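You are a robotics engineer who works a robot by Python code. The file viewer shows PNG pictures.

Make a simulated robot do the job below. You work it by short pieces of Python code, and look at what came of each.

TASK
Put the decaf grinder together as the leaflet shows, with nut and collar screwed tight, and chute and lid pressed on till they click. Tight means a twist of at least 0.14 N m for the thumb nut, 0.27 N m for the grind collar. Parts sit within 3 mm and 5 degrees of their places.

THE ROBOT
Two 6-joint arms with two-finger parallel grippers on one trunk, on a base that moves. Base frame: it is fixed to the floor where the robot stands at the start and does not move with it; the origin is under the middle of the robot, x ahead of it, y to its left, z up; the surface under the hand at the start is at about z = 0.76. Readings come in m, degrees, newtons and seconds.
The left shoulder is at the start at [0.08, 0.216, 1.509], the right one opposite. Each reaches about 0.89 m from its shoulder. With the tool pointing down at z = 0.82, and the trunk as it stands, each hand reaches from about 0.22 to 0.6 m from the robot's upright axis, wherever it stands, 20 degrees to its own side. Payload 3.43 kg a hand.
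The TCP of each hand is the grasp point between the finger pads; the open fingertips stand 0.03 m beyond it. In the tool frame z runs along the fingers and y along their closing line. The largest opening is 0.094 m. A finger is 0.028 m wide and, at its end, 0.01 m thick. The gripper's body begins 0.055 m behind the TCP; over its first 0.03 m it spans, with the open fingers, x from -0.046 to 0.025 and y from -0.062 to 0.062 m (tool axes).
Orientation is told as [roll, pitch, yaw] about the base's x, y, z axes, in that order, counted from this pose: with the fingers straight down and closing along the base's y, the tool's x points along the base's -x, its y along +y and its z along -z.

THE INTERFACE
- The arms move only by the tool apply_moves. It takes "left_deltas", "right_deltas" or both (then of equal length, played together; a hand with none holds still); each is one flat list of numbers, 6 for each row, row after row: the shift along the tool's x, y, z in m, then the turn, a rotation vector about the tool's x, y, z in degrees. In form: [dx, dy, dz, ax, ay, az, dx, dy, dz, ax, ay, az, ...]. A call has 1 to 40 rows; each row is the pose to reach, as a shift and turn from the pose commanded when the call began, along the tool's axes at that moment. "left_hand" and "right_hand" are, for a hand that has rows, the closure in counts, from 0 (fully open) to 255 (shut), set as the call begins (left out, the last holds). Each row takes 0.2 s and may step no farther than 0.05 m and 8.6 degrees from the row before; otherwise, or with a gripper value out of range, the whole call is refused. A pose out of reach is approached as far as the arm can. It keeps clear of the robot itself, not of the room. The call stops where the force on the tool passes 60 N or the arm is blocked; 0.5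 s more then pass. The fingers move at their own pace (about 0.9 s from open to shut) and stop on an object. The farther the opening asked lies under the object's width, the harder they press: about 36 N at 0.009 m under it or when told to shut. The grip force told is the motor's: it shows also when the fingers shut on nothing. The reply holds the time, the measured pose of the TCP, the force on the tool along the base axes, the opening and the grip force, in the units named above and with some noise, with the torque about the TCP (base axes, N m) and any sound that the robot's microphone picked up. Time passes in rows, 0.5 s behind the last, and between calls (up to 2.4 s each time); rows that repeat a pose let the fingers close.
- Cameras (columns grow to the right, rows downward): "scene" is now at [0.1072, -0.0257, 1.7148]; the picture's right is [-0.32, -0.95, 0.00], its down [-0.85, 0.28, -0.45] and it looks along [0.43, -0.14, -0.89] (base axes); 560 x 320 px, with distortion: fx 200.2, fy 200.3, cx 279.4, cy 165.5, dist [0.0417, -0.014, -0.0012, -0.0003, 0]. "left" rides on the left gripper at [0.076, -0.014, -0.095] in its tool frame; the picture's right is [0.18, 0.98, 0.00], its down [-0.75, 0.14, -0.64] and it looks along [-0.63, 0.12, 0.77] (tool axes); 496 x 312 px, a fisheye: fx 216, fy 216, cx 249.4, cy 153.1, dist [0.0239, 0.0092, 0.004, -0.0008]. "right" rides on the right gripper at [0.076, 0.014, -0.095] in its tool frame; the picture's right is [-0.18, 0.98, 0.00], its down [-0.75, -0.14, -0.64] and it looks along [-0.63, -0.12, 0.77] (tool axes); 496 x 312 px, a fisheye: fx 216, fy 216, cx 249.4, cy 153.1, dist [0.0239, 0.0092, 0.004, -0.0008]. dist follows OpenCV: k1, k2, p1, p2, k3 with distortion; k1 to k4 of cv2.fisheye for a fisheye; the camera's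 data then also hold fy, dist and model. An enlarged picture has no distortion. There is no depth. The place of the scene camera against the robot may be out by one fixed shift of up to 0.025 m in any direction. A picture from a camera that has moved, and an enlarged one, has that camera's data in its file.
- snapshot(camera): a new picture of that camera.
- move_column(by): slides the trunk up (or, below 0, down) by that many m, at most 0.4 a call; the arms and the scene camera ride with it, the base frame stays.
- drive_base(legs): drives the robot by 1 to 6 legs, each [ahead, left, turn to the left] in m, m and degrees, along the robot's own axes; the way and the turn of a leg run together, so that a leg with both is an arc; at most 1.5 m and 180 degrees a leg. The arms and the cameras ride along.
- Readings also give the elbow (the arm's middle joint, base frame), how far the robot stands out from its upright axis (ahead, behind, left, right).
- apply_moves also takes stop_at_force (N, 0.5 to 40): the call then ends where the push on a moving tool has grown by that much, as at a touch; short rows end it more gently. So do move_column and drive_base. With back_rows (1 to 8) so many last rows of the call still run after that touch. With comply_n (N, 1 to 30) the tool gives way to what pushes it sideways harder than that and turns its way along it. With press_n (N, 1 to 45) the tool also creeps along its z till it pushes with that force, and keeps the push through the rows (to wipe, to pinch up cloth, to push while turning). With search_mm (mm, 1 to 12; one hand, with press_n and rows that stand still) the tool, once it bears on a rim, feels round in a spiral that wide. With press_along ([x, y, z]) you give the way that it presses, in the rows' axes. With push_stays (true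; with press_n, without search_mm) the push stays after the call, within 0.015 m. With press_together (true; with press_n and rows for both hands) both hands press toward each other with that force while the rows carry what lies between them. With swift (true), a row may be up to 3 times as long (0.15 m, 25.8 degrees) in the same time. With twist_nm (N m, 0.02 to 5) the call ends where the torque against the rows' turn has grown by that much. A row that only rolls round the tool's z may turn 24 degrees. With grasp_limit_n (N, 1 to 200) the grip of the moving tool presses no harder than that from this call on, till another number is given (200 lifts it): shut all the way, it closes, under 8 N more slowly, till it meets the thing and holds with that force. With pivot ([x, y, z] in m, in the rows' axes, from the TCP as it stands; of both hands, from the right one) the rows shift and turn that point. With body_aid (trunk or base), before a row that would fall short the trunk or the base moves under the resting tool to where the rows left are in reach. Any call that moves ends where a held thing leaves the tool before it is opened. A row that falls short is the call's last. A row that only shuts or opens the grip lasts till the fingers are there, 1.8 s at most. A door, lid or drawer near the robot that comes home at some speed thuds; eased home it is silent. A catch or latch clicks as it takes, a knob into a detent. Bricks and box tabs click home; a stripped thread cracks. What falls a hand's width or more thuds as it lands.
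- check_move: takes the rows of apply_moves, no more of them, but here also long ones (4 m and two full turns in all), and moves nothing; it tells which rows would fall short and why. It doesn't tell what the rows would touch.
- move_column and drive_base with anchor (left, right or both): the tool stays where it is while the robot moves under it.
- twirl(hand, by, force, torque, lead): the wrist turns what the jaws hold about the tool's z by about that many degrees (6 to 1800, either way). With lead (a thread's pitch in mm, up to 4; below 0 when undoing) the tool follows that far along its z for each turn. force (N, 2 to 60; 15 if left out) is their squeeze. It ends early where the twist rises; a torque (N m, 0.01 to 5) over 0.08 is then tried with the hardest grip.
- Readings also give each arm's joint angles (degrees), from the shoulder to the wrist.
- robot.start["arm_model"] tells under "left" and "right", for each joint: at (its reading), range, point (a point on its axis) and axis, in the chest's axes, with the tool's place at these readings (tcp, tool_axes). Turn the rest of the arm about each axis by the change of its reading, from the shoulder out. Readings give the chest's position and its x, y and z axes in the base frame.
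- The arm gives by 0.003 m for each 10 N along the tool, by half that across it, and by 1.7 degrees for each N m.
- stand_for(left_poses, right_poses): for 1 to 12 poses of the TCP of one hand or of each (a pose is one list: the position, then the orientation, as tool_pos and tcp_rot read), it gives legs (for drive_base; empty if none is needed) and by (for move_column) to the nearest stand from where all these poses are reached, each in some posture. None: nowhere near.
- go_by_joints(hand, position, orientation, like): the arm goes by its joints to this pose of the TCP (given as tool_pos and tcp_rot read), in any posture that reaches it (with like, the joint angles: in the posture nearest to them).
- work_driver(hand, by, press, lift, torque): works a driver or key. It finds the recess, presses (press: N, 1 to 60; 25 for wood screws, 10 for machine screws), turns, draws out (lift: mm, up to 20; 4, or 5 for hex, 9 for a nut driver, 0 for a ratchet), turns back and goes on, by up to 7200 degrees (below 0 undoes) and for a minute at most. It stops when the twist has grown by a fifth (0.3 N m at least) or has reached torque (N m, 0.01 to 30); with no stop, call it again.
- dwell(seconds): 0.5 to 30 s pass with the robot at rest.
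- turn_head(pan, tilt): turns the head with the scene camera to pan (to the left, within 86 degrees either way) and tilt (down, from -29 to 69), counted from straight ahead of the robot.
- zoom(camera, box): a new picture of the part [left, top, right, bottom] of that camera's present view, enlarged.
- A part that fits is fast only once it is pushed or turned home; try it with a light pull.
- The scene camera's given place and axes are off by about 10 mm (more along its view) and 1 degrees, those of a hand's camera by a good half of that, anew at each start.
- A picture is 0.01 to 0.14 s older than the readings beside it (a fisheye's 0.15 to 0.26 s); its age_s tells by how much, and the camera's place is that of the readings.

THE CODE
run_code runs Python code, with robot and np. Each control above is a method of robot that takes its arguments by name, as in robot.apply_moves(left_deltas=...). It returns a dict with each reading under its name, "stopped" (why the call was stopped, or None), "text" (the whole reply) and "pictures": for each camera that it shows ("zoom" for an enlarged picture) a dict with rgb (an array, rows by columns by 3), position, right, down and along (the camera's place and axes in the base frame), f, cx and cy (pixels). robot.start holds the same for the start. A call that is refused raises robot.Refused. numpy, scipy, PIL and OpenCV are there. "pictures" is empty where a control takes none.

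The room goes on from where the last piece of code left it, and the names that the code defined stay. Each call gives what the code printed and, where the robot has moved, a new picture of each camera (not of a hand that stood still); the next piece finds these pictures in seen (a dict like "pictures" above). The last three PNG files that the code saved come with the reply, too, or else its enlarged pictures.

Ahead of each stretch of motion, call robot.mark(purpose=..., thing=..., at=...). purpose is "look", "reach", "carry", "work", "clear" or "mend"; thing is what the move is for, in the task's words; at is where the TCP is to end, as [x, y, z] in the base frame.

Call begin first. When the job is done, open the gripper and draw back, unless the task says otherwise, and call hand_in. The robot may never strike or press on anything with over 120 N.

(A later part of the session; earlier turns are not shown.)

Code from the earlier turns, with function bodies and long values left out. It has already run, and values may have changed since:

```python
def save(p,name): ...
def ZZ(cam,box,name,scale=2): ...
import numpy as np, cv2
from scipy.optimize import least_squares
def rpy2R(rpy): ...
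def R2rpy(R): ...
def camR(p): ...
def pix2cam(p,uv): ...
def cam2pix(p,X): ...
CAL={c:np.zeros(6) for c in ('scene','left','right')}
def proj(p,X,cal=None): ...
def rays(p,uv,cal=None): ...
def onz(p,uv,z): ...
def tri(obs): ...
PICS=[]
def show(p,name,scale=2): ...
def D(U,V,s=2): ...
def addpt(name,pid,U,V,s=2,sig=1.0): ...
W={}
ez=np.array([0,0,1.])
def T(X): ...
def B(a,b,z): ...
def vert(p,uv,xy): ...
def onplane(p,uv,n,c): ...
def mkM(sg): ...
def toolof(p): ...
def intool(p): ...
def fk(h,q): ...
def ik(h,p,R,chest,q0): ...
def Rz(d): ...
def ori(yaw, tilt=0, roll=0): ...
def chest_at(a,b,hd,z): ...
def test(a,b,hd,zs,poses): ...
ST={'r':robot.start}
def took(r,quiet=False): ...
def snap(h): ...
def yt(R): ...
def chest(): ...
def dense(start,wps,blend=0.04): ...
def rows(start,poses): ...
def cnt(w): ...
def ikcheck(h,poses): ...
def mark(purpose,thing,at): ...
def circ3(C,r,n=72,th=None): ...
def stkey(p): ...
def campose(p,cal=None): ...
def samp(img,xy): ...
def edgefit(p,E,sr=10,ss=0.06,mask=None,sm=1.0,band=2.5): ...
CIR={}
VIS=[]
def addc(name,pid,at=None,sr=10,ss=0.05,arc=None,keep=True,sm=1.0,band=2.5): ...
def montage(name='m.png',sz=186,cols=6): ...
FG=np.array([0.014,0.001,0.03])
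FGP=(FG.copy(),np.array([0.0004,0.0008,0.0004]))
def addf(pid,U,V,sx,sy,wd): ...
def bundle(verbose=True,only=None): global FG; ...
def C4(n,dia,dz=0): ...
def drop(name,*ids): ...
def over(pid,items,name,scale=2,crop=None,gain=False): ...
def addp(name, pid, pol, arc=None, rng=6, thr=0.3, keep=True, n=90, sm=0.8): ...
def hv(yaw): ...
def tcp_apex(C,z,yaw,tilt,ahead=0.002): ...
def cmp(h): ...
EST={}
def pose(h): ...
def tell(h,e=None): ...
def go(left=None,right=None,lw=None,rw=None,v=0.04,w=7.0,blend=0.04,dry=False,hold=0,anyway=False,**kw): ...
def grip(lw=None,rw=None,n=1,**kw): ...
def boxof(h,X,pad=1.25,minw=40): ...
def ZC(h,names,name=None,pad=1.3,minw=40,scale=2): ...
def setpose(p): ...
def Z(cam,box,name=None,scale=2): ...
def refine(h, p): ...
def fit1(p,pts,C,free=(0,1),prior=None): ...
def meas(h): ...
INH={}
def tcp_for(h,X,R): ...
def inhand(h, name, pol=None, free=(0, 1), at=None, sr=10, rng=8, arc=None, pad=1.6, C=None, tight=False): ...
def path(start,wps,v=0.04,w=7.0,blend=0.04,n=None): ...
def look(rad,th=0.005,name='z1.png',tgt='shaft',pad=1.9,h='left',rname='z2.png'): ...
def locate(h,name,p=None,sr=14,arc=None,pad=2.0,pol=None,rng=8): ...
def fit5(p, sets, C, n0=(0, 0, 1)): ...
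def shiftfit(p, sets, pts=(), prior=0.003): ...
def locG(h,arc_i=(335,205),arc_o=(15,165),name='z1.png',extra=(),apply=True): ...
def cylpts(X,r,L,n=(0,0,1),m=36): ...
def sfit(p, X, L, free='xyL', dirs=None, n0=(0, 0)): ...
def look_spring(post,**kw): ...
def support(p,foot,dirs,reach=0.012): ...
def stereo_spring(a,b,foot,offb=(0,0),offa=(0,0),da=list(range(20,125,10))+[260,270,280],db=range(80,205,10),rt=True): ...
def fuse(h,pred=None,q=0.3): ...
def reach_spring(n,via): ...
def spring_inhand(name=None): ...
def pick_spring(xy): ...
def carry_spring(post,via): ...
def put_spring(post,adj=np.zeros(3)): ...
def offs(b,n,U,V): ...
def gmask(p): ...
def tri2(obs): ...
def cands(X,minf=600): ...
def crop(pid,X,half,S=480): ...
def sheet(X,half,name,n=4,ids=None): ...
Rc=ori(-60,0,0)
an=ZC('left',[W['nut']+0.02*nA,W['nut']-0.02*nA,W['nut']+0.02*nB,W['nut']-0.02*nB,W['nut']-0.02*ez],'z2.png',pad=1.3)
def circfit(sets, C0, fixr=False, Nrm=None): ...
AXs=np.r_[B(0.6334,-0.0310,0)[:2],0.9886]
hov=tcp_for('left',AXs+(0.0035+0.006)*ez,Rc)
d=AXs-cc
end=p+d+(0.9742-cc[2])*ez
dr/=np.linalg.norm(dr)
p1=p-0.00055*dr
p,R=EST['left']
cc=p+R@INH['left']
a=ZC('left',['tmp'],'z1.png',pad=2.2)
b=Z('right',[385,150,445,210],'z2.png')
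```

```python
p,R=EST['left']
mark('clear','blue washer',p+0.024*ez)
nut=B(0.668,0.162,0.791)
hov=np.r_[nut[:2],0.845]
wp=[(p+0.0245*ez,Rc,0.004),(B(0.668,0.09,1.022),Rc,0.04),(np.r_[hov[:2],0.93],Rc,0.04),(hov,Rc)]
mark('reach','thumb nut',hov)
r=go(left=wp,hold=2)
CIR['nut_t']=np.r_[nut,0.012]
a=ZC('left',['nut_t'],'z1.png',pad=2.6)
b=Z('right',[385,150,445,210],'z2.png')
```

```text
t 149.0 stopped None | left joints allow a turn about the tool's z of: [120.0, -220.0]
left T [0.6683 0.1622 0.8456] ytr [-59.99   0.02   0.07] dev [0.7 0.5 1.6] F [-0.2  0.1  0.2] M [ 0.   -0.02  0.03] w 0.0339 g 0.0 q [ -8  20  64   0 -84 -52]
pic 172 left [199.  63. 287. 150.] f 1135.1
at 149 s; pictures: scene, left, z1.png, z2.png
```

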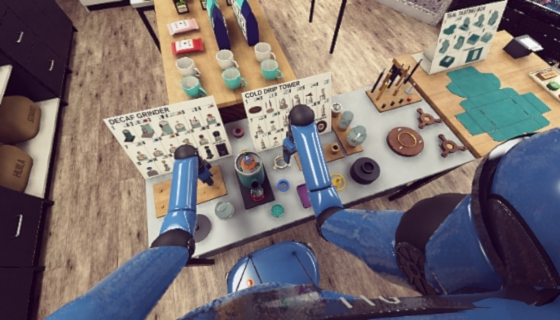

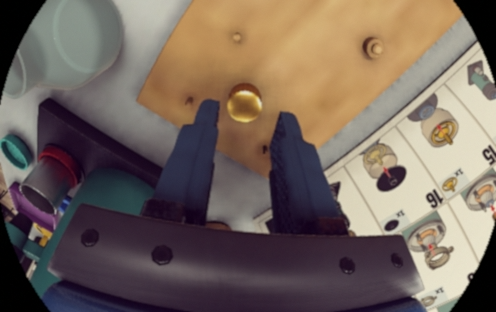

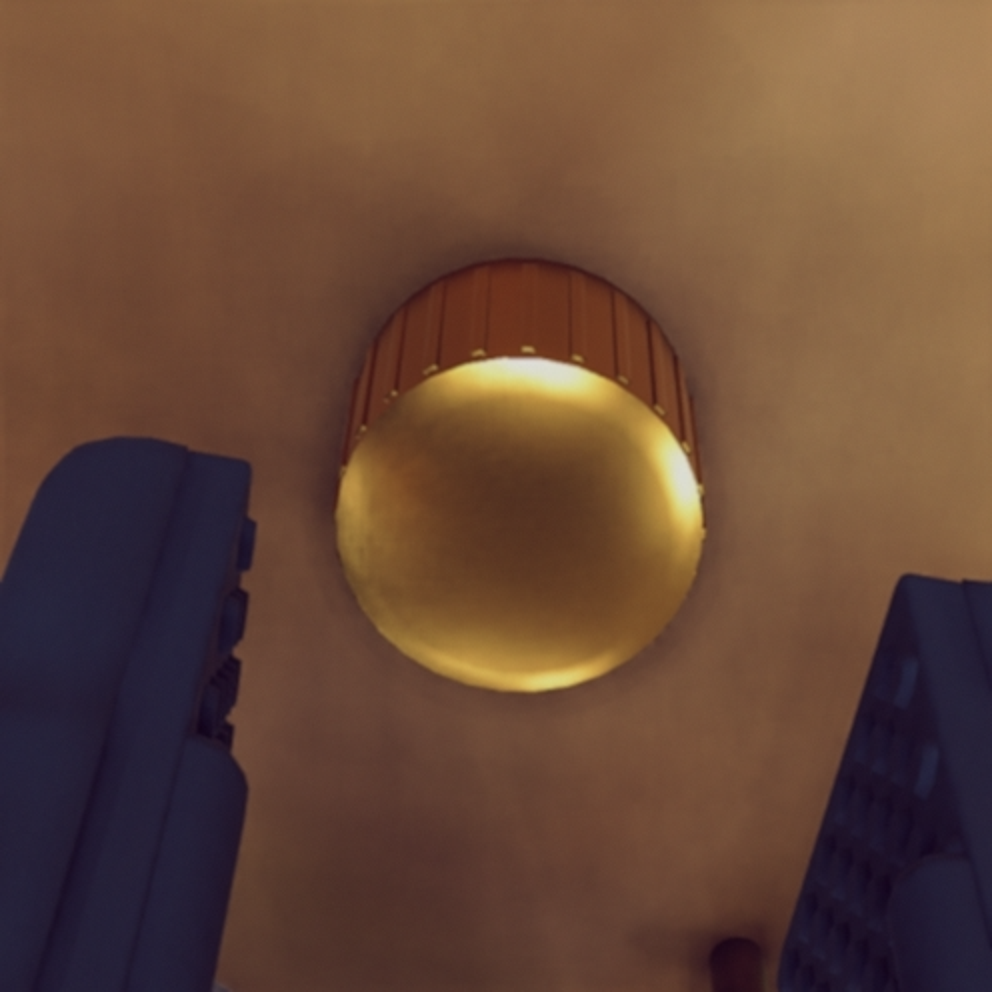

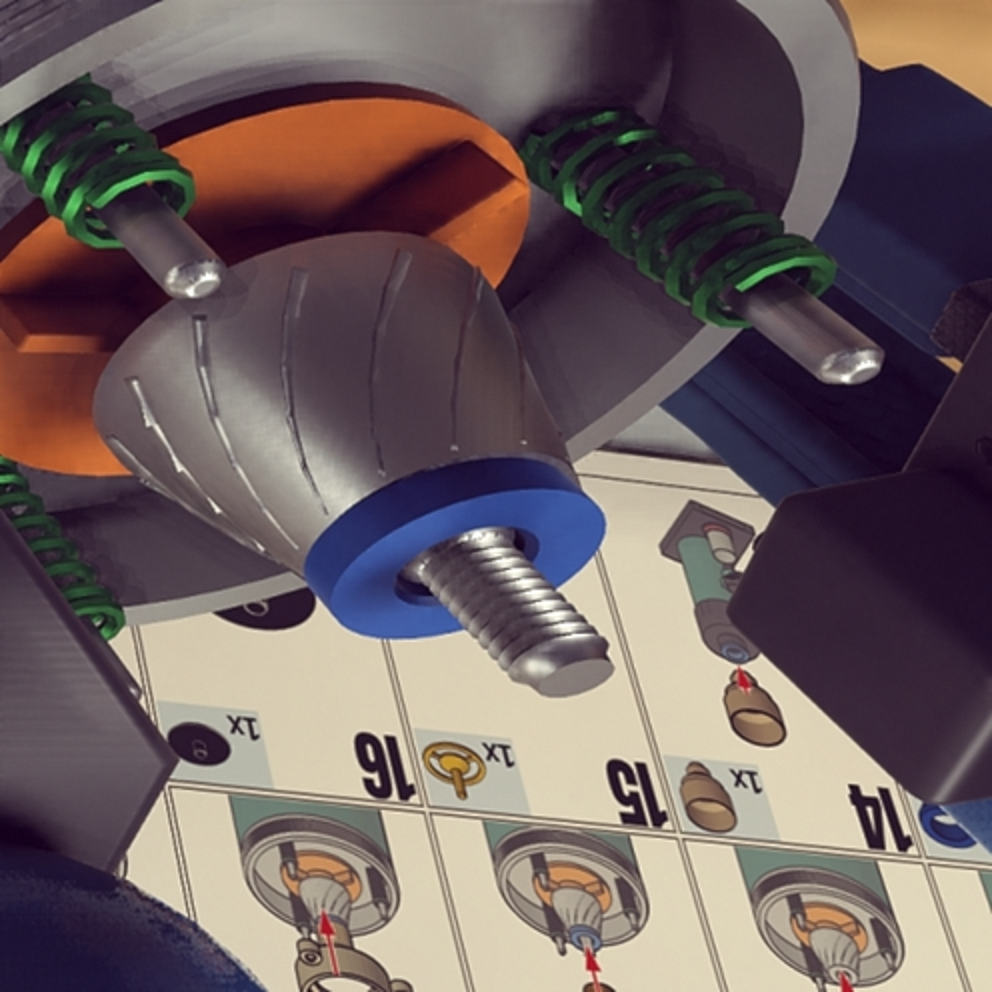

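```python
pt1=np.array([D(*u) for u in [(338,515),(345,478),(365,430),(400,394),(435,373),(480,359),(528,356),(578,366),(622,388),(658,420),(685,458),(700,500),(702,535),(692,585),(665,630),(625,666),(580,686),(530,692),(480,687),(430,668),(385,634),(355,590),(341,550)]])
pt2=np.array([D(*u) for u in [(450,316),(500,310),(550,314),(600,325),(650,343),(700,374),(750,420),(780,465),(796,520),(793,570),(775,615),(740,660),(690,692),(630,710),(570,713),(500,705),(440,686),(390,657),(350,625)]])
C,e=circfit([(a,pt1),(an,pt2)],CIR['nut_t']); print('top',T(C[:3]),C[3],e)
pb1=np.array([D(*u) for u in [(375,345),(405,306),(445,277),(490,261),(530,258),(572,265),(615,287),(652,318),(678,357)]])
for rr_ in (C[3],):
    def resz(z):
        Cb=np.r_[C[:2],z[0],rr_]; th=np.linspace(0,2*np.pi,720); uv=proj(a,Cb[:3]+rr_*np.c_[np.cos(th),np.sin(th),0*th]); return np.linalg.norm(pb1[:,None]-uv[None],axis=2).min(1)
    s=least_squares(resz,[0.772],x_scale=1e-3); print('foot z',s.x,np.abs(s.fun).mean())
over(a['id'],[circ3(C,C[3]),circ3(np.r_[C[:2],s.x[0]],C[3])],'z1.png')
```

```text
top [0.6683 0.1603 0.7881] 0.012609999386990261 4.188073820039371
foot z [0.7707] 1.4508863663923137
at 149 s; pictures: z1.png
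```

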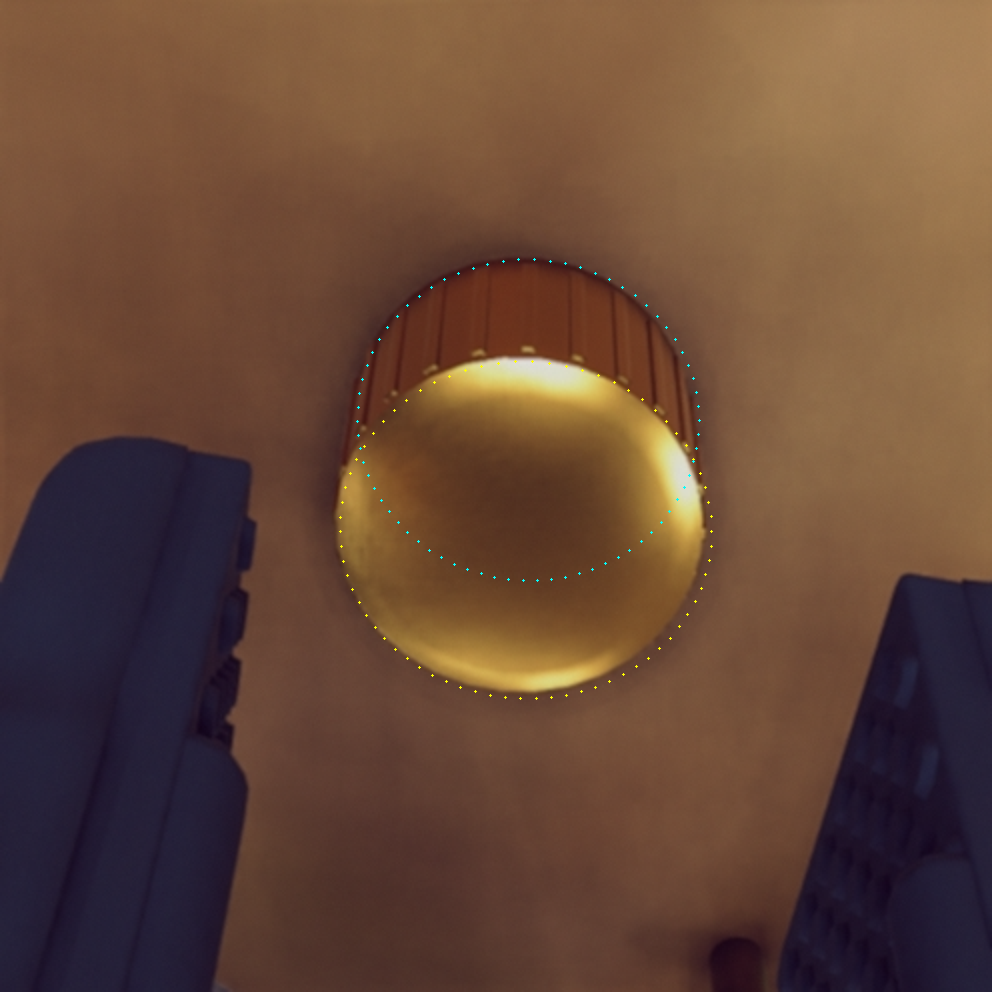

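```python
def cres(pic,pts,C):
    th=np.linspace(0,2*np.pi,720,endpoint=False); P3=C[:3]+C[3]*np.c_[np.cos(th),np.sin(th),0*th]; uv=proj(pic,P3)
    dd=np.linalg.norm(np.asarray(pts)[:,None]-uv[None],axis=2); j=dd.argmin(1); tv=uv[(j+1)%720]-uv[j-1]; tv/=np.linalg.norm(tv,axis=1)[:,None]
    e=np.asarray(pts)-uv[j]; return e[:,0]*tv[:,1]-e[:,1]*tv[:,0]
s=least_squares(lambda x:np.r_[cres(a,pt1,x),cres(a,pb1,np.r_[x[:2],0.7727,x[3]])],C,x_scale=1e-3)
C=s.x; print(T(C[:3]),C[3],np.std(s.fun)); CIR['nut_t']=C.copy()
over(a['id'],[circ3(C,C[3]),circ3(np.r_[C[:2],0.7727],C[3])],'z1.png')
for yw in (0,10,30):
    Rn=ori(yw,0,0); print(yw); 
    try: go(left=[(np.r_[C[:2],0.88],Rc,0.03),(B(0.668,0.09,1.022),ori(yw-20,0,0),0.04),(np.r_[AXs[:2],1.023],Rn)],dry=True)
    except Exception as e: print(e)
```

```text
[0.6673 0.1609 0.7893] 0.012323215572198079 0.8941367613359924
0
left rows 13 ik worst 0.0 qmin [ -31.   18.    0.   69.   -0. -114.  -52.] qmax [ -8.  26.   0.  90.   0. -88.  31.]
every row is in reach
10
left rows 14 ik worst 0.0 qmin [ -31.   18.    0.   69.   -0. -114.  -52.] qmax [ -8.  26.   0.  90.   0. -88.  41.]
every row is in reach
30
left rows 17 ik worst 0.0 qmin [ -31.   18.    0.   69.   -0. -114.  -52.] qmax [ -8.  26.   0.  90.   0. -88.  61.]
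every row is in reach
at 149 s; pictures: scene, z1.png
```

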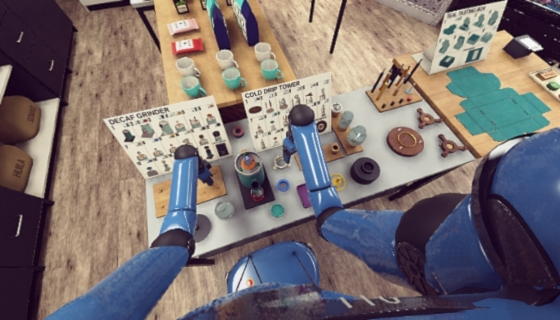

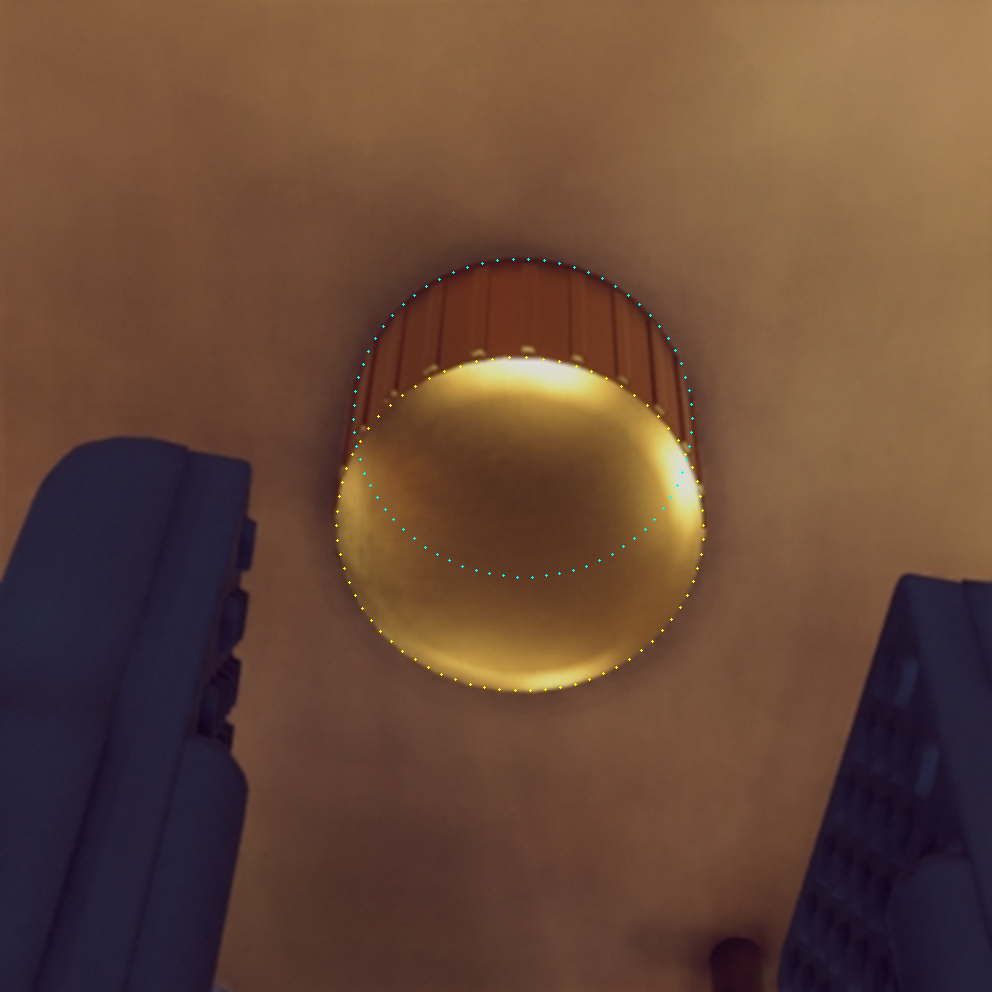

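```python
g=np.r_[C[:2],0.7727+0.002+0.03]+0.0008*Rc[:,0]+0.0003*Rc[:,1]
mark('reach','thumb nut',g)
r=go(left=[(g+0.015*ez,Rc,0.004),(g,Rc)],v=0.02,hold=1)
a=ZC('left',['nut_t'],pad=2.0); pts=addc('nut_t',a['id'],sr=14,ss=0.03,keep=False)
p,R=EST['left']
c1,e1=fit1(a,pts,CIR['nut_t']); c2,e2=fit1(a,pts,CIR['nut_t'],(0,1,2)); print(R.T@(c1[:3]-p),e1,R.T@(c2[:3]-p),e2)
over(a['id'],[circ3(c2,c2[3]),circ3(c2[:3]-0.0166*ez,c2[3])],'z1.png')
```

```text
t 150.3 stopped None | left joints allow a turn about the tool's z of: [120.0, -220.0]
left T [0.6671 0.1618 0.8045] ytr [-60.02   0.02   0.04] dev [-0.   1.  -1.5] F [-0.   0.6  1.1] M [-0.01 -0.    0.02] w 0.0339 g 0.0 q [ -8  22  52   0 -75 -52]
pic 174 left [198.  99. 286. 187.] f 1175.4
[-0.0013  0.0001  0.0153] 0.24061801822682805 [-0.0013  0.0001  0.0153] 0.24061759044697598
at 150 s; pictures: scene, left, z1.png
```

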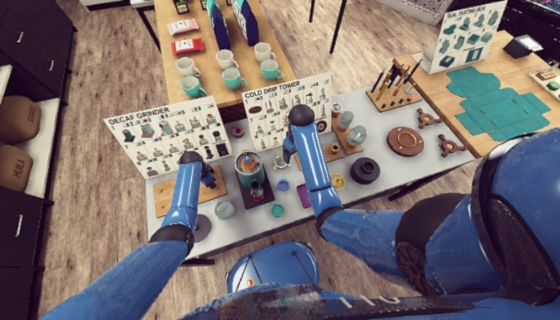

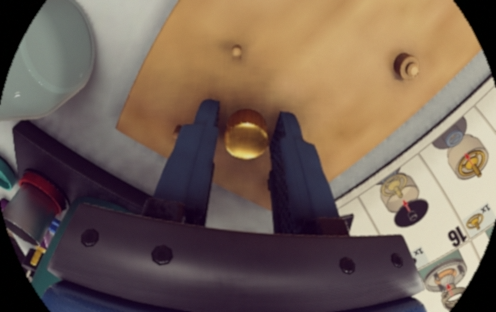

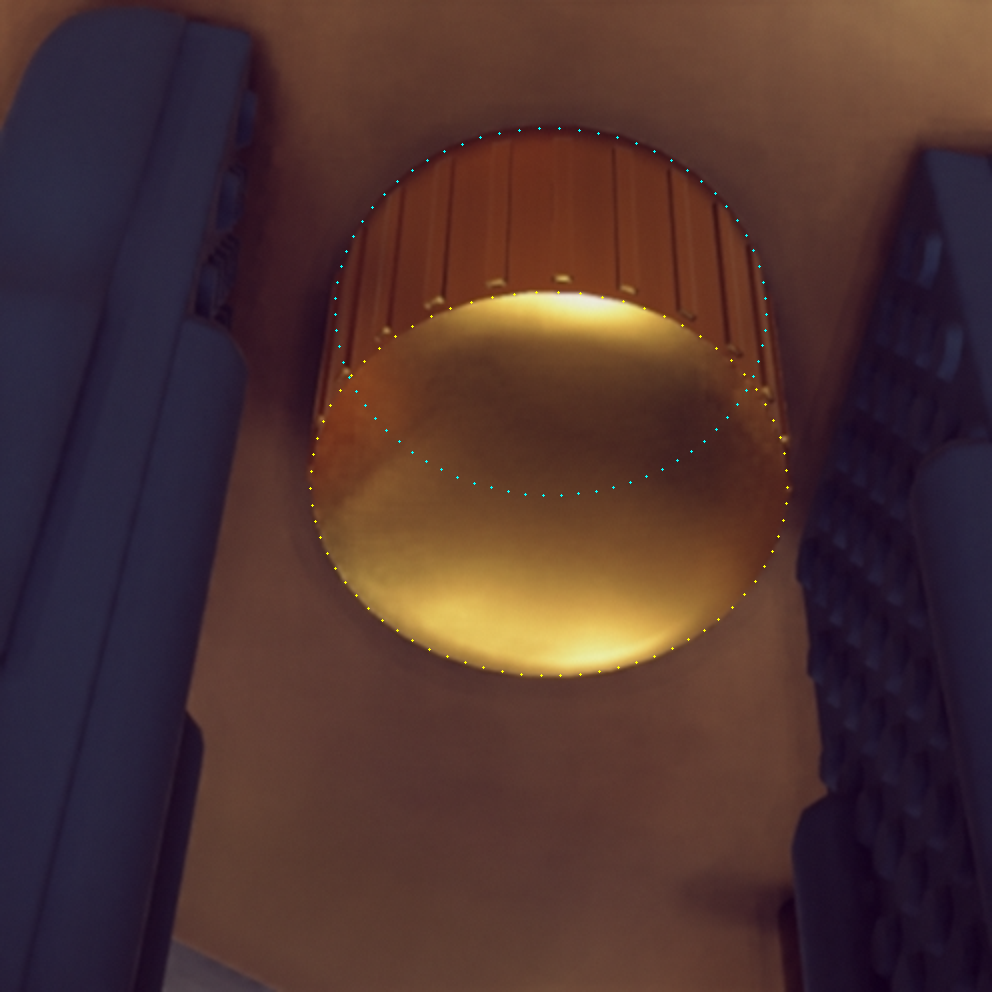

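```python
p,R=EST['left']
g=p+R@np.array([-0.0012,0.0006,0])
r=go(left=[(g,Rc)],lw=0.0,hold=3,grasp_limit_n=18)
a=ZC('left',['nut_t'],pad=2.0); pts=addc('nut_t',a['id'],sr=14,ss=0.03,keep=False)
p,R=EST['left']
c2,e2=fit1(a,pts,CIR['nut_t'],(0,1,2)); INH['left']=R.T@(c2[:3]-p); print(INH['left'],e2)
over(a['id'],[circ3(c2,c2[3]),circ3(c2[:3]-0.0166*ez,c2[3])],'z1.png')
```

```text
t 151.6 stopped None | left joints allow a turn about the tool's z of: [120.0, -220.0]
left T [0.6682 0.1611 0.8046] ytr [-60.01  -0.01   0.06] dev [-1.5  1.1  0.7] F [-0.1  0.5  0.8] M [-0.01  0.01 -0.01] w 0.0238 g 16.9 q [ -8  23  52   0 -74 -52]
pic 175 left [199.  97. 286. 184.] f 1188.4
[-0.0012 -0.0003  0.0147] 1.1628431910209729
at 152 s; pictures: scene, left, z1.png
```

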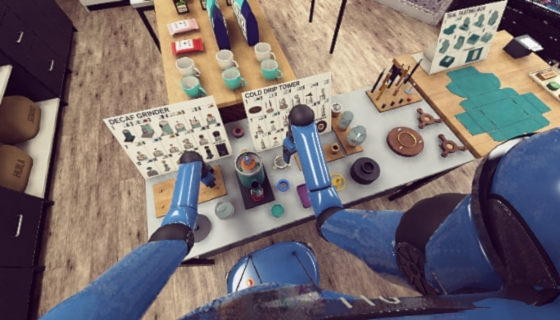

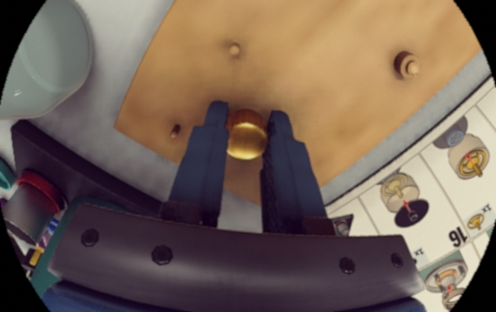

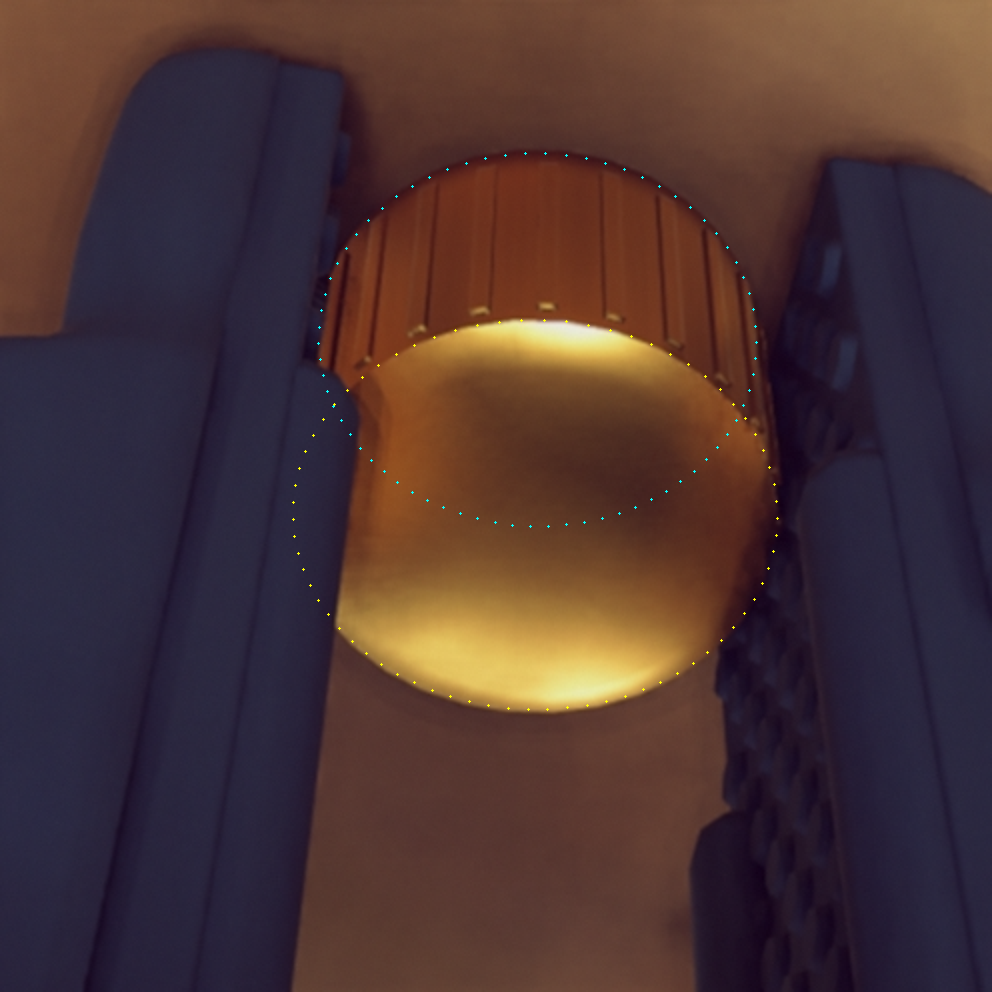

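```python
INH['left']=np.array([-0.0014,-0.0004,0.0150])
p,R=EST['left']; Rn=ori(10,0,0)
hov=tcp_for('left',AXs+(0.0166+0.004)*ez,Rn); print(T(hov))
mark('carry','thumb nut',hov)
r=go(left=[(p+0.06*ez,Rc,0.03),(B(0.668,0.09,1.022),ori(-15,0,0),0.04),(hov+0.002*ez,Rn,0.002),(hov,Rn)],hold=2)
p,R=EST['left']; cc=p+R@INH['left']
a=ZC('left',['rim_o'],'z1.png',pad=1.12)
b=ZC('right',[cc+0.01*ez,cc-0.04*ez,cc+0.02*R[:,0],cc-0.02*R[:,0]],pad=1.1)
over(b['id'],[circ3(cc,0.0123),circ3(cc-0.0166*ez,0.0123),circ3(AXs-0.0151*ez,0.005),circ3(AXs,0.003)],'z3.png')
```

```text
[ 0.632  -0.0308  1.0242]
t 155.2 stopped None | left joints allow a turn about the tool's z of: [210.0, -130.0]
left T [ 0.6321 -0.0306  1.0239] ytr [ 9.95 -0.01 -0.  ] dev [ 0.4  0.7 -0.7] F [ 0.  -1.  -0.3] M [-0.02  0.01 -0.01] w 0.0238 g 16.5 q [ -31   26   87    0 -113   40]
pic 176 left [172.  12. 317. 158.] f 609.8
pic 177 right [407. 183. 453. 229.] f 1000.5
at 155 s; pictures: scene, left, z1.png, z3.png
```

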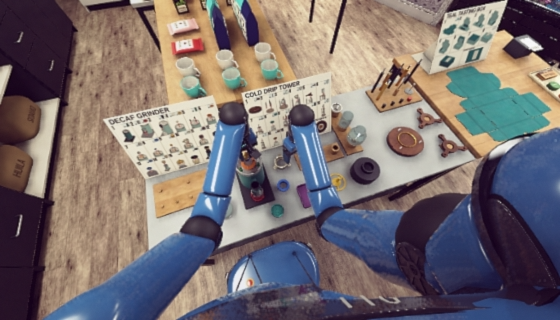

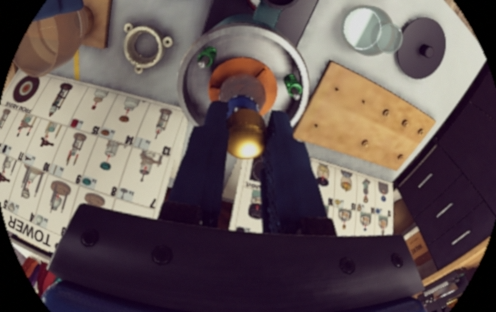

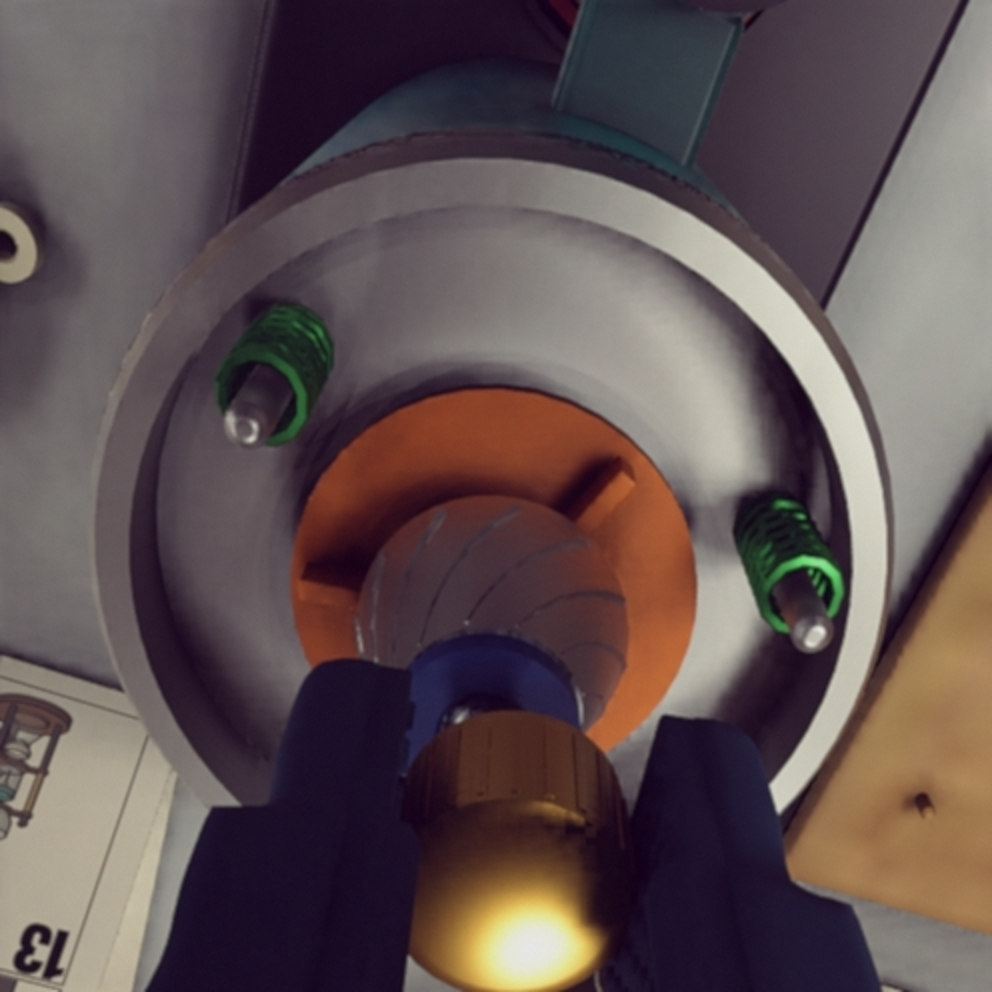

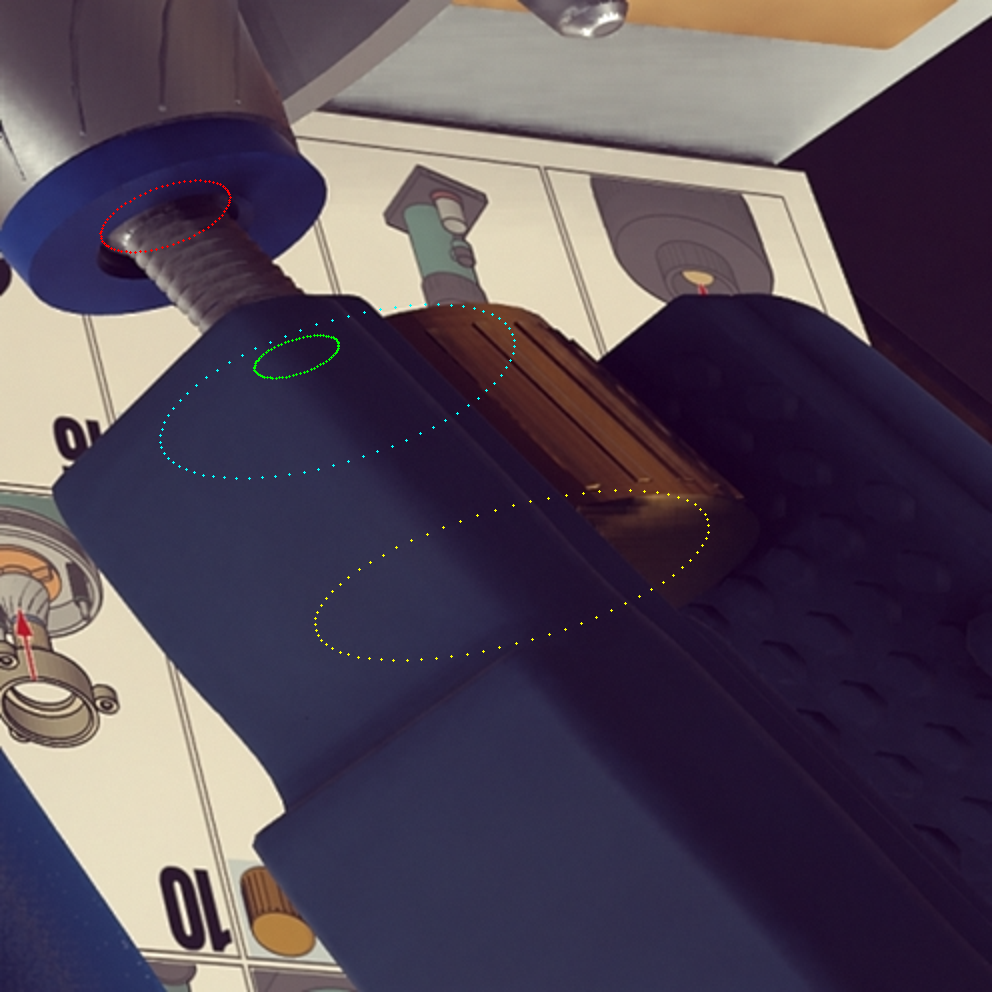

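```python
g=locG('left',arc_i=(60,285),arc_o=(95,235),name='z1.png')
p,R=EST['left']; cc=p+R@INH['left']
over(b['id'],[circ3(cc,0.0123),circ3(cc-0.0166*ez,0.0123),circ3(AXs-0.0151*ez,0.005),circ3(AXs,0.003)],'z3.png')
car1=Z('left',[112,12,184,84],'z2.png')
```

```text
pic 178 left [172.  12. 317. 158.] f 609.8
hand is off by [-0.1   2.92 -1.26] rms 0.72 [32, 11]
part [ 0.6334 -0.0278  1.0076] axis [ 0.6334 -0.0311  0.9886]
at 155 s; pictures: z1.png, z3.png, z2.png
```

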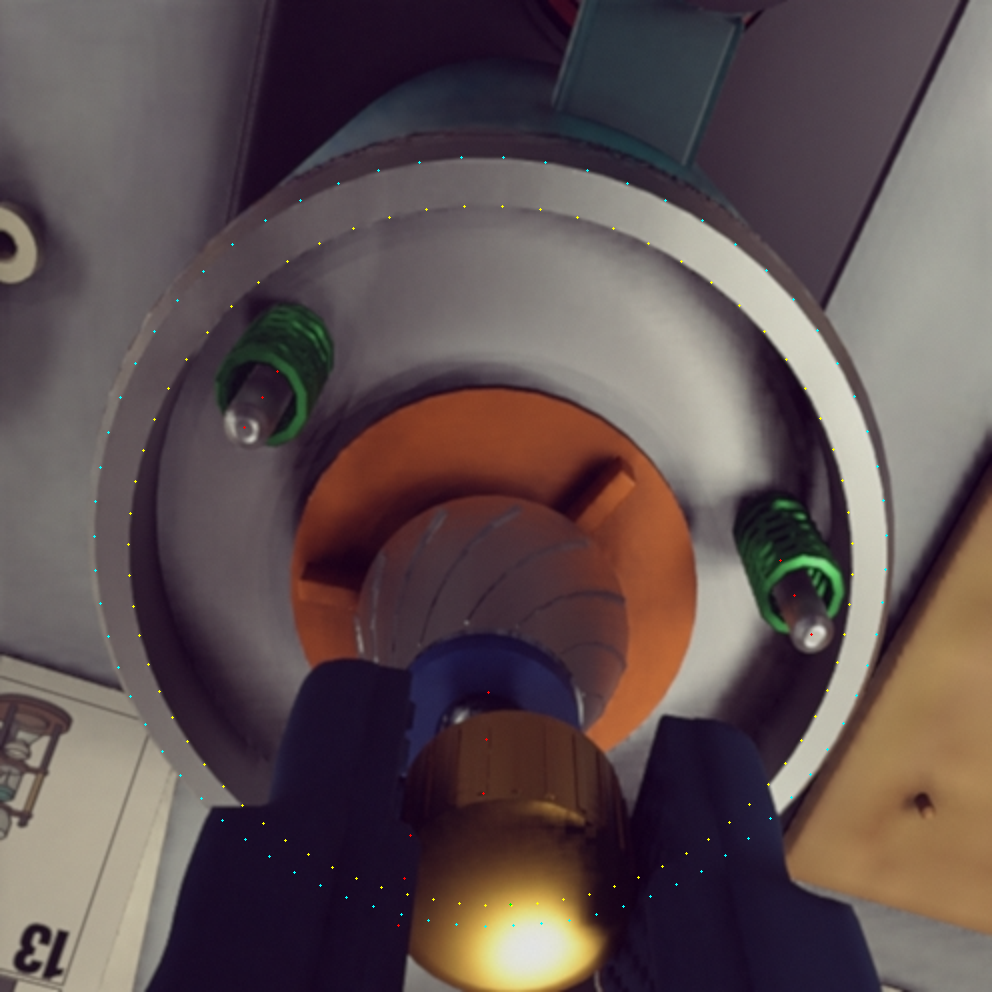

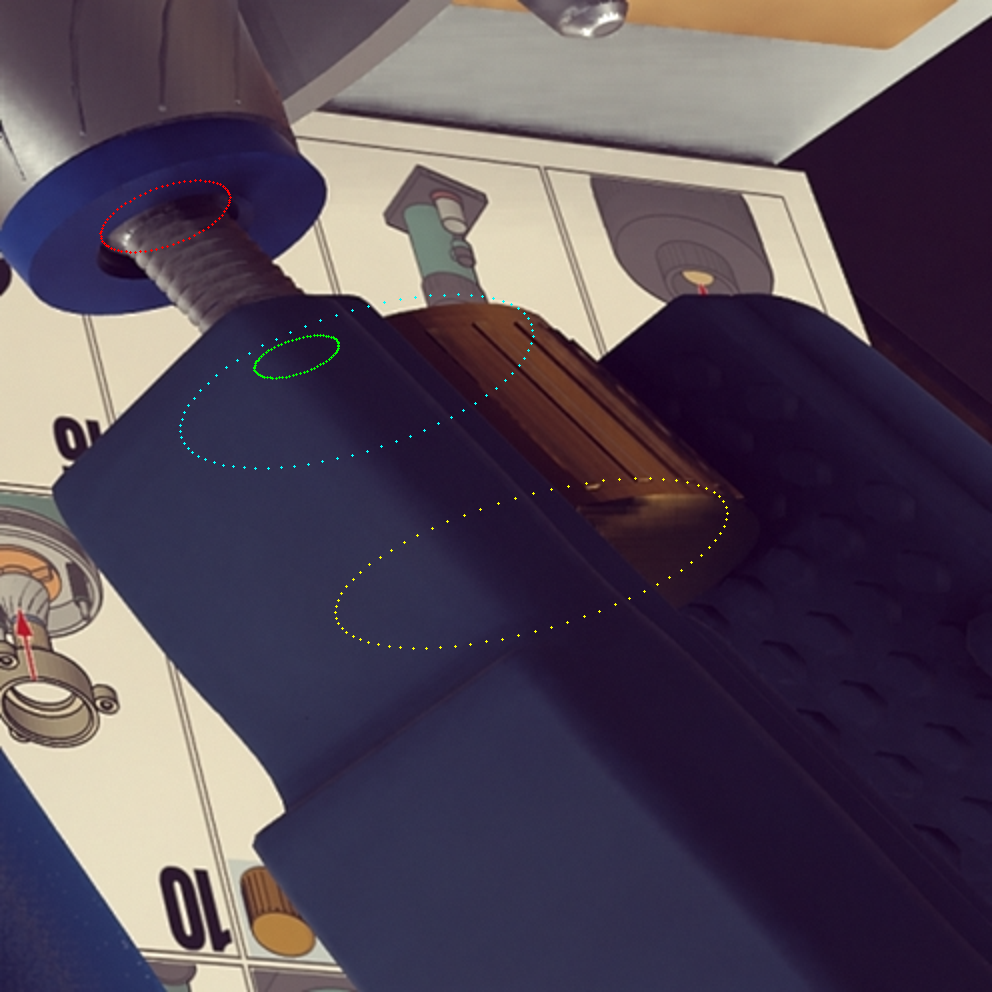

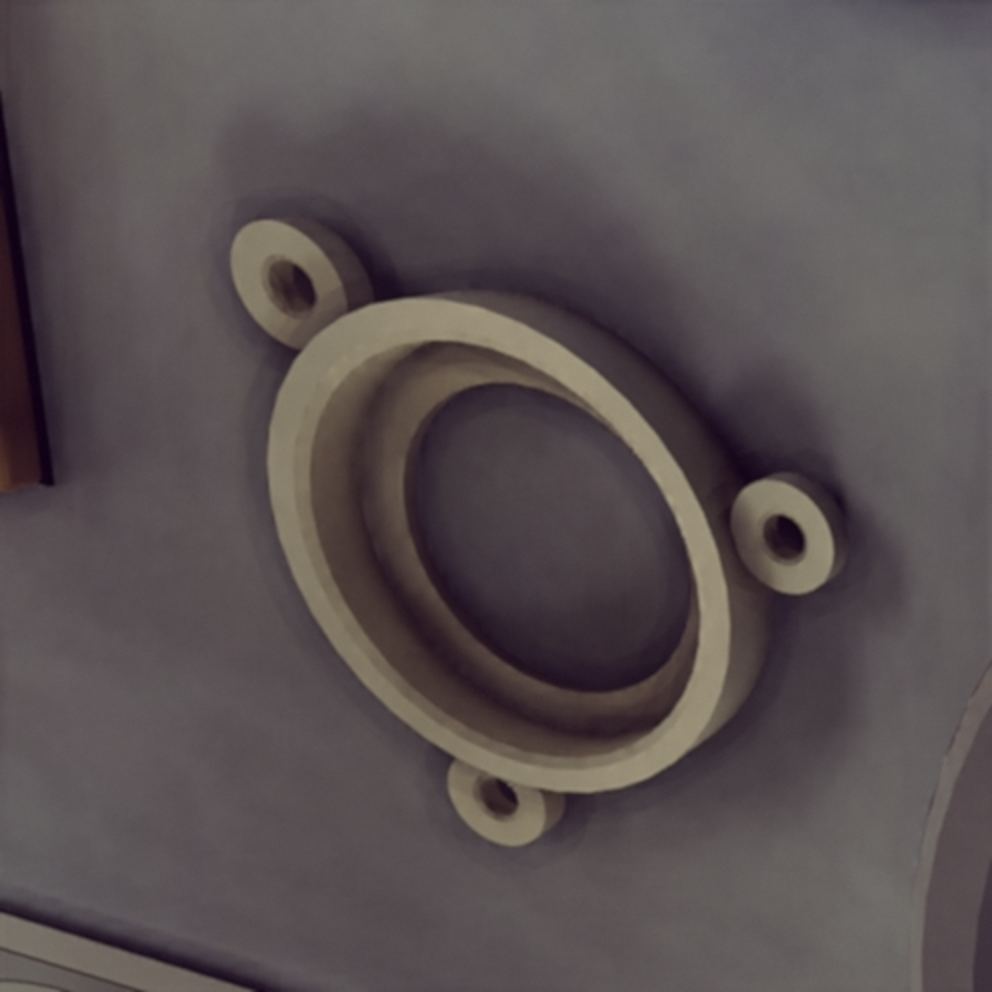

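```python
print(FG,FGP,CAL)
p,R=EST['left']; w=ST['r']['left_grip_width']
def fingers(p,R,w):
    out=[]
    for s in(-1,1):
        y0=s*(w/2+0.0018); y1=s*(w/2+0.0118); t=np.linspace(0,1,15)[:,None]
        cs=[np.array(c) for c in[(-0.014,y0,0.03),(0.014,y0,0.03),(0.014,y1,0.03),(-0.014,y1,0.03)]]
        L=[cs[i]*(1-t)+cs[(i+1)%4]*t for i in range(4)]+[c-t*[0,0,0.027] for c in cs]
        out.append(p+np.vstack(L)@R.T)
    return out
b=ZC('right',[p+0.02*ez,p-0.05*ez,p+0.03*R[:,0],p-0.03*R[:,0],p+0.03*R[:,1],p-0.03*R[:,1]],pad=1.0)
over(b['id'],fingers(p,R,w)+[circ3(AXs-0.0151*ez,0.005)],'z1.png',gain=1.6)
CIR['tmp']=np.r_[p+R@INH['left'],0.0123]
a=ZC('left',['tmp'],pad=2.8)
over(a['id'],fingers(p,R,w)+[circ3(CIR['tmp'],0.0123),circ3(CIR['tmp'][:3]-0.0166*ez,0.0123)],'z2.png',gain=1.6)
```

```text
[0.0141 0.0019 0.0303] (array([0.014, 0.001, 0.03 ]), array([0.0004, 0.0008, 0.0004])) {'scene': array([ 0.0077, -0.0208, -0.0003, -0.0117,  0.0071, -0.0087]), 'left': array([ 0.001 , -0.0032,  0.0129,  0.0066,  0.0047,  0.0015]), 'right': array([ 0.0015,  0.0067, -0.0081,  0.0106, -0.0028, -0.0088])}
pic 180 right [412. 187. 469. 243.] f 702.3
pic 181 left [189.  79. 310. 200.] f 831.3
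at 155 s; pictures: z1.png, z2.png
```

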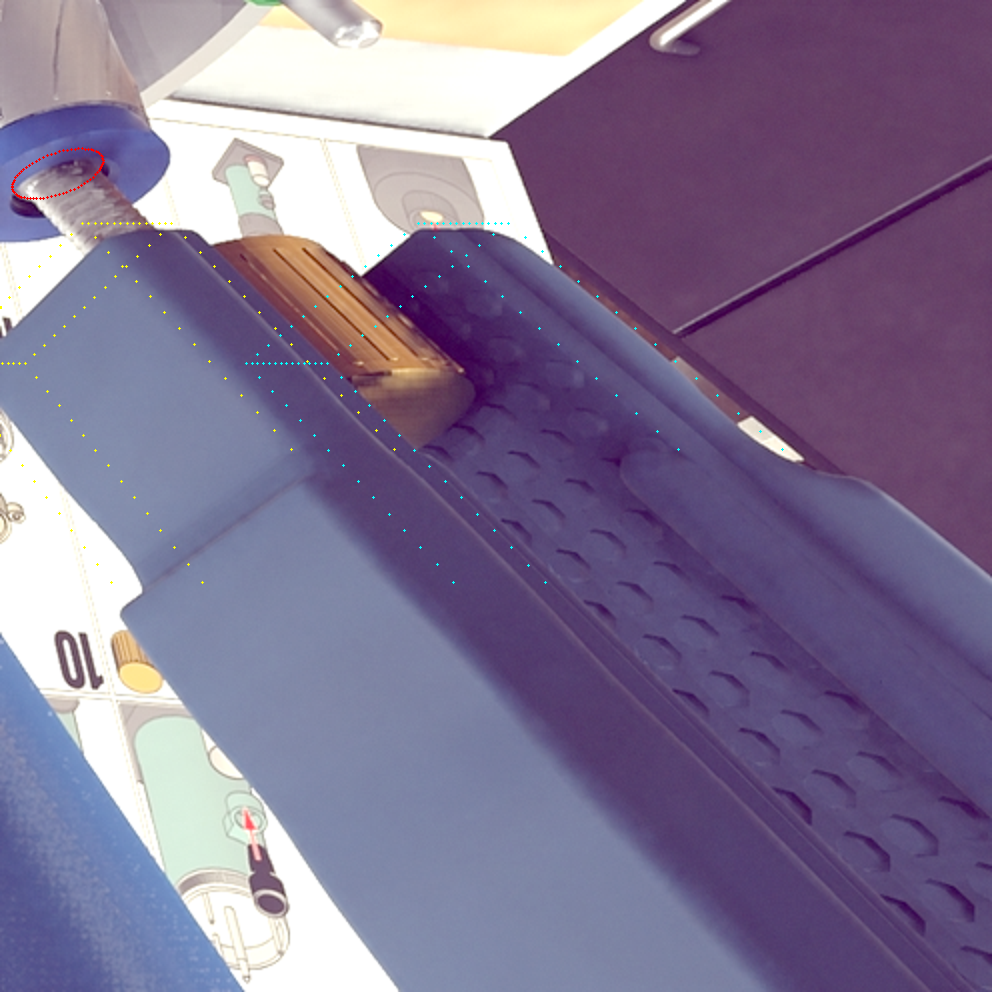

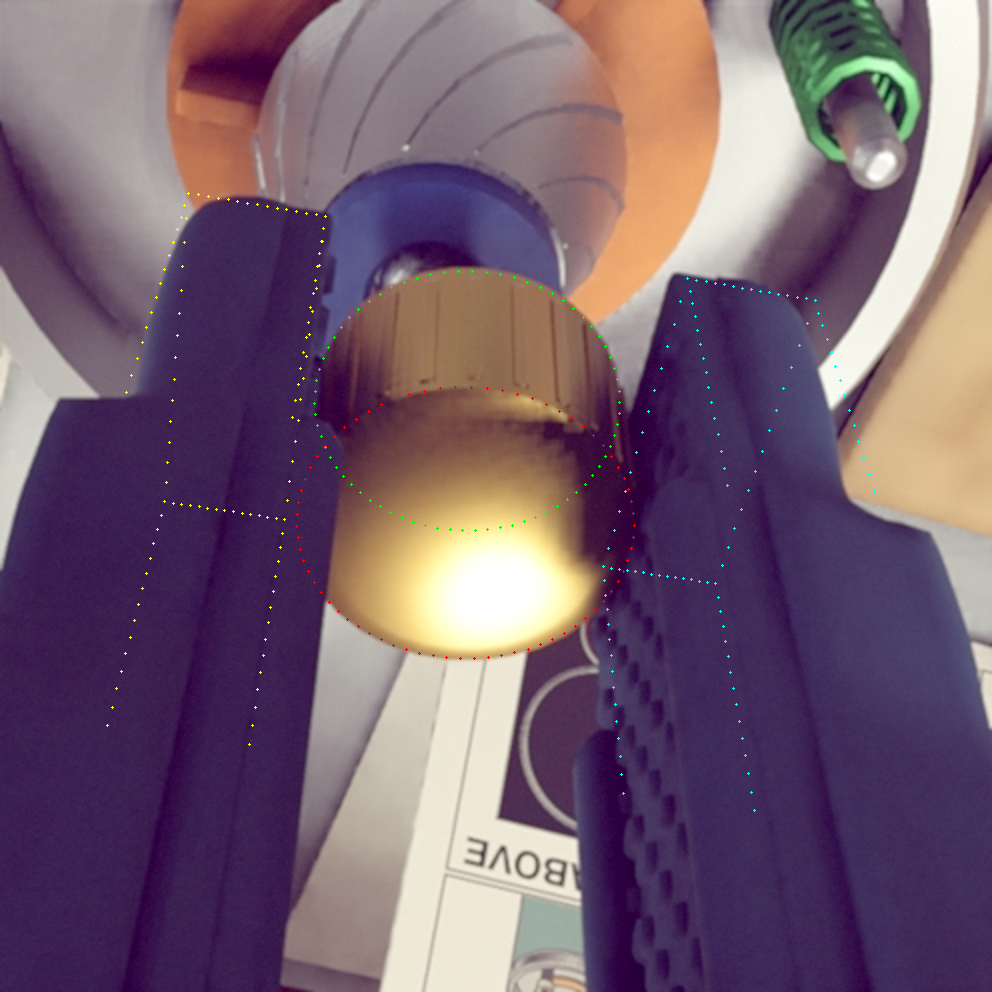

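```python
g=PICS[178]; setpose(g)
b=PICS[177]
VIS.clear()
sets=[(addp('rim_i',g['id'],1,(70,150),rng=3,keep=False),CIR['rim_i']),(addp('rim_i',g['id'],1,(225,300),rng=3,keep=False),CIR['rim_i']),(addp('rim_o',g['id'],-1,(110,215),rng=3,keep=False),CIR['rim_o'])]
print([len(s[0]) for s in sets])
nb=np.array([D(*u) for u in [(388,316),(420,307),(460,303),(500,305),(525,311),(548,327)]])
nt=np.array([D(*u) for u in [(600,500),(650,495),(700,495),(740,501),(758,525),(750,555),(720,583),(685,606)]])
# right camera's own shift, from the washer top
wt=np.array([D(*u) for u in [(30,275),(45,235),(100,195),(170,166),(240,153),(300,160),(326,190),(310,228),(275,255),(160,305),(100,314),(55,305)]])
p,R=EST['left']; cc=p+R@INH['left']
def res(x):
    d=x[:3]; dr=x[3:6]
    o=[cres(g,pts,C-np.r_[d,0]) for pts,C in sets]
    o.append(0.5*cres(b,nt,np.r_[cc+d+dr,0.0123])); o.append(0.5*cres(b,nb,np.r_[cc+d+dr-0.0166*ez,0.0123]))
    o.append(0.5*cres(b,wt,np.r_[AXs[:2],0.9742,0.0115]+np.r_[dr,0])); o.append(dr/0.0006)
    return np.concatenate(o)
s=least_squares(res,np.zeros(6),x_scale=1e-3,loss='soft_l1'); d=s.x[:3]; dr=s.x[3:]; print(T(d)*1e3,T(dr)*1e3,np.std(s.fun), 'nut',T(cc+d))
over(b['id'],[circ3(cc+d+dr,0.0123),circ3(cc+d+dr-0.0166*ez,0.0123),circ3(np.r_[AXs[:2],0.9742]+dr,0.0115)],'z1.png',gain=1.6)
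over(g['id'],[circ3(CIR['rim_i'][:3]-d,CIR['rim_i'][3]),circ3(CIR['rim_o'][:3]-d,CIR['rim_o'][3]),circ3(np.r_[AXs[:2],0.9742]-d,0.0115),np.array([W[n]-d for n in('postL','postR')])],'z2.png')
```

```text
[13, 3, 8]
[-0.5445  0.4915  0.3823] [ 0.017  -0.2185  1.1515] 0.949064188366181 nut [ 0.6329 -0.0273  1.008 ]
at 155 s; pictures: z1.png, z2.png
```

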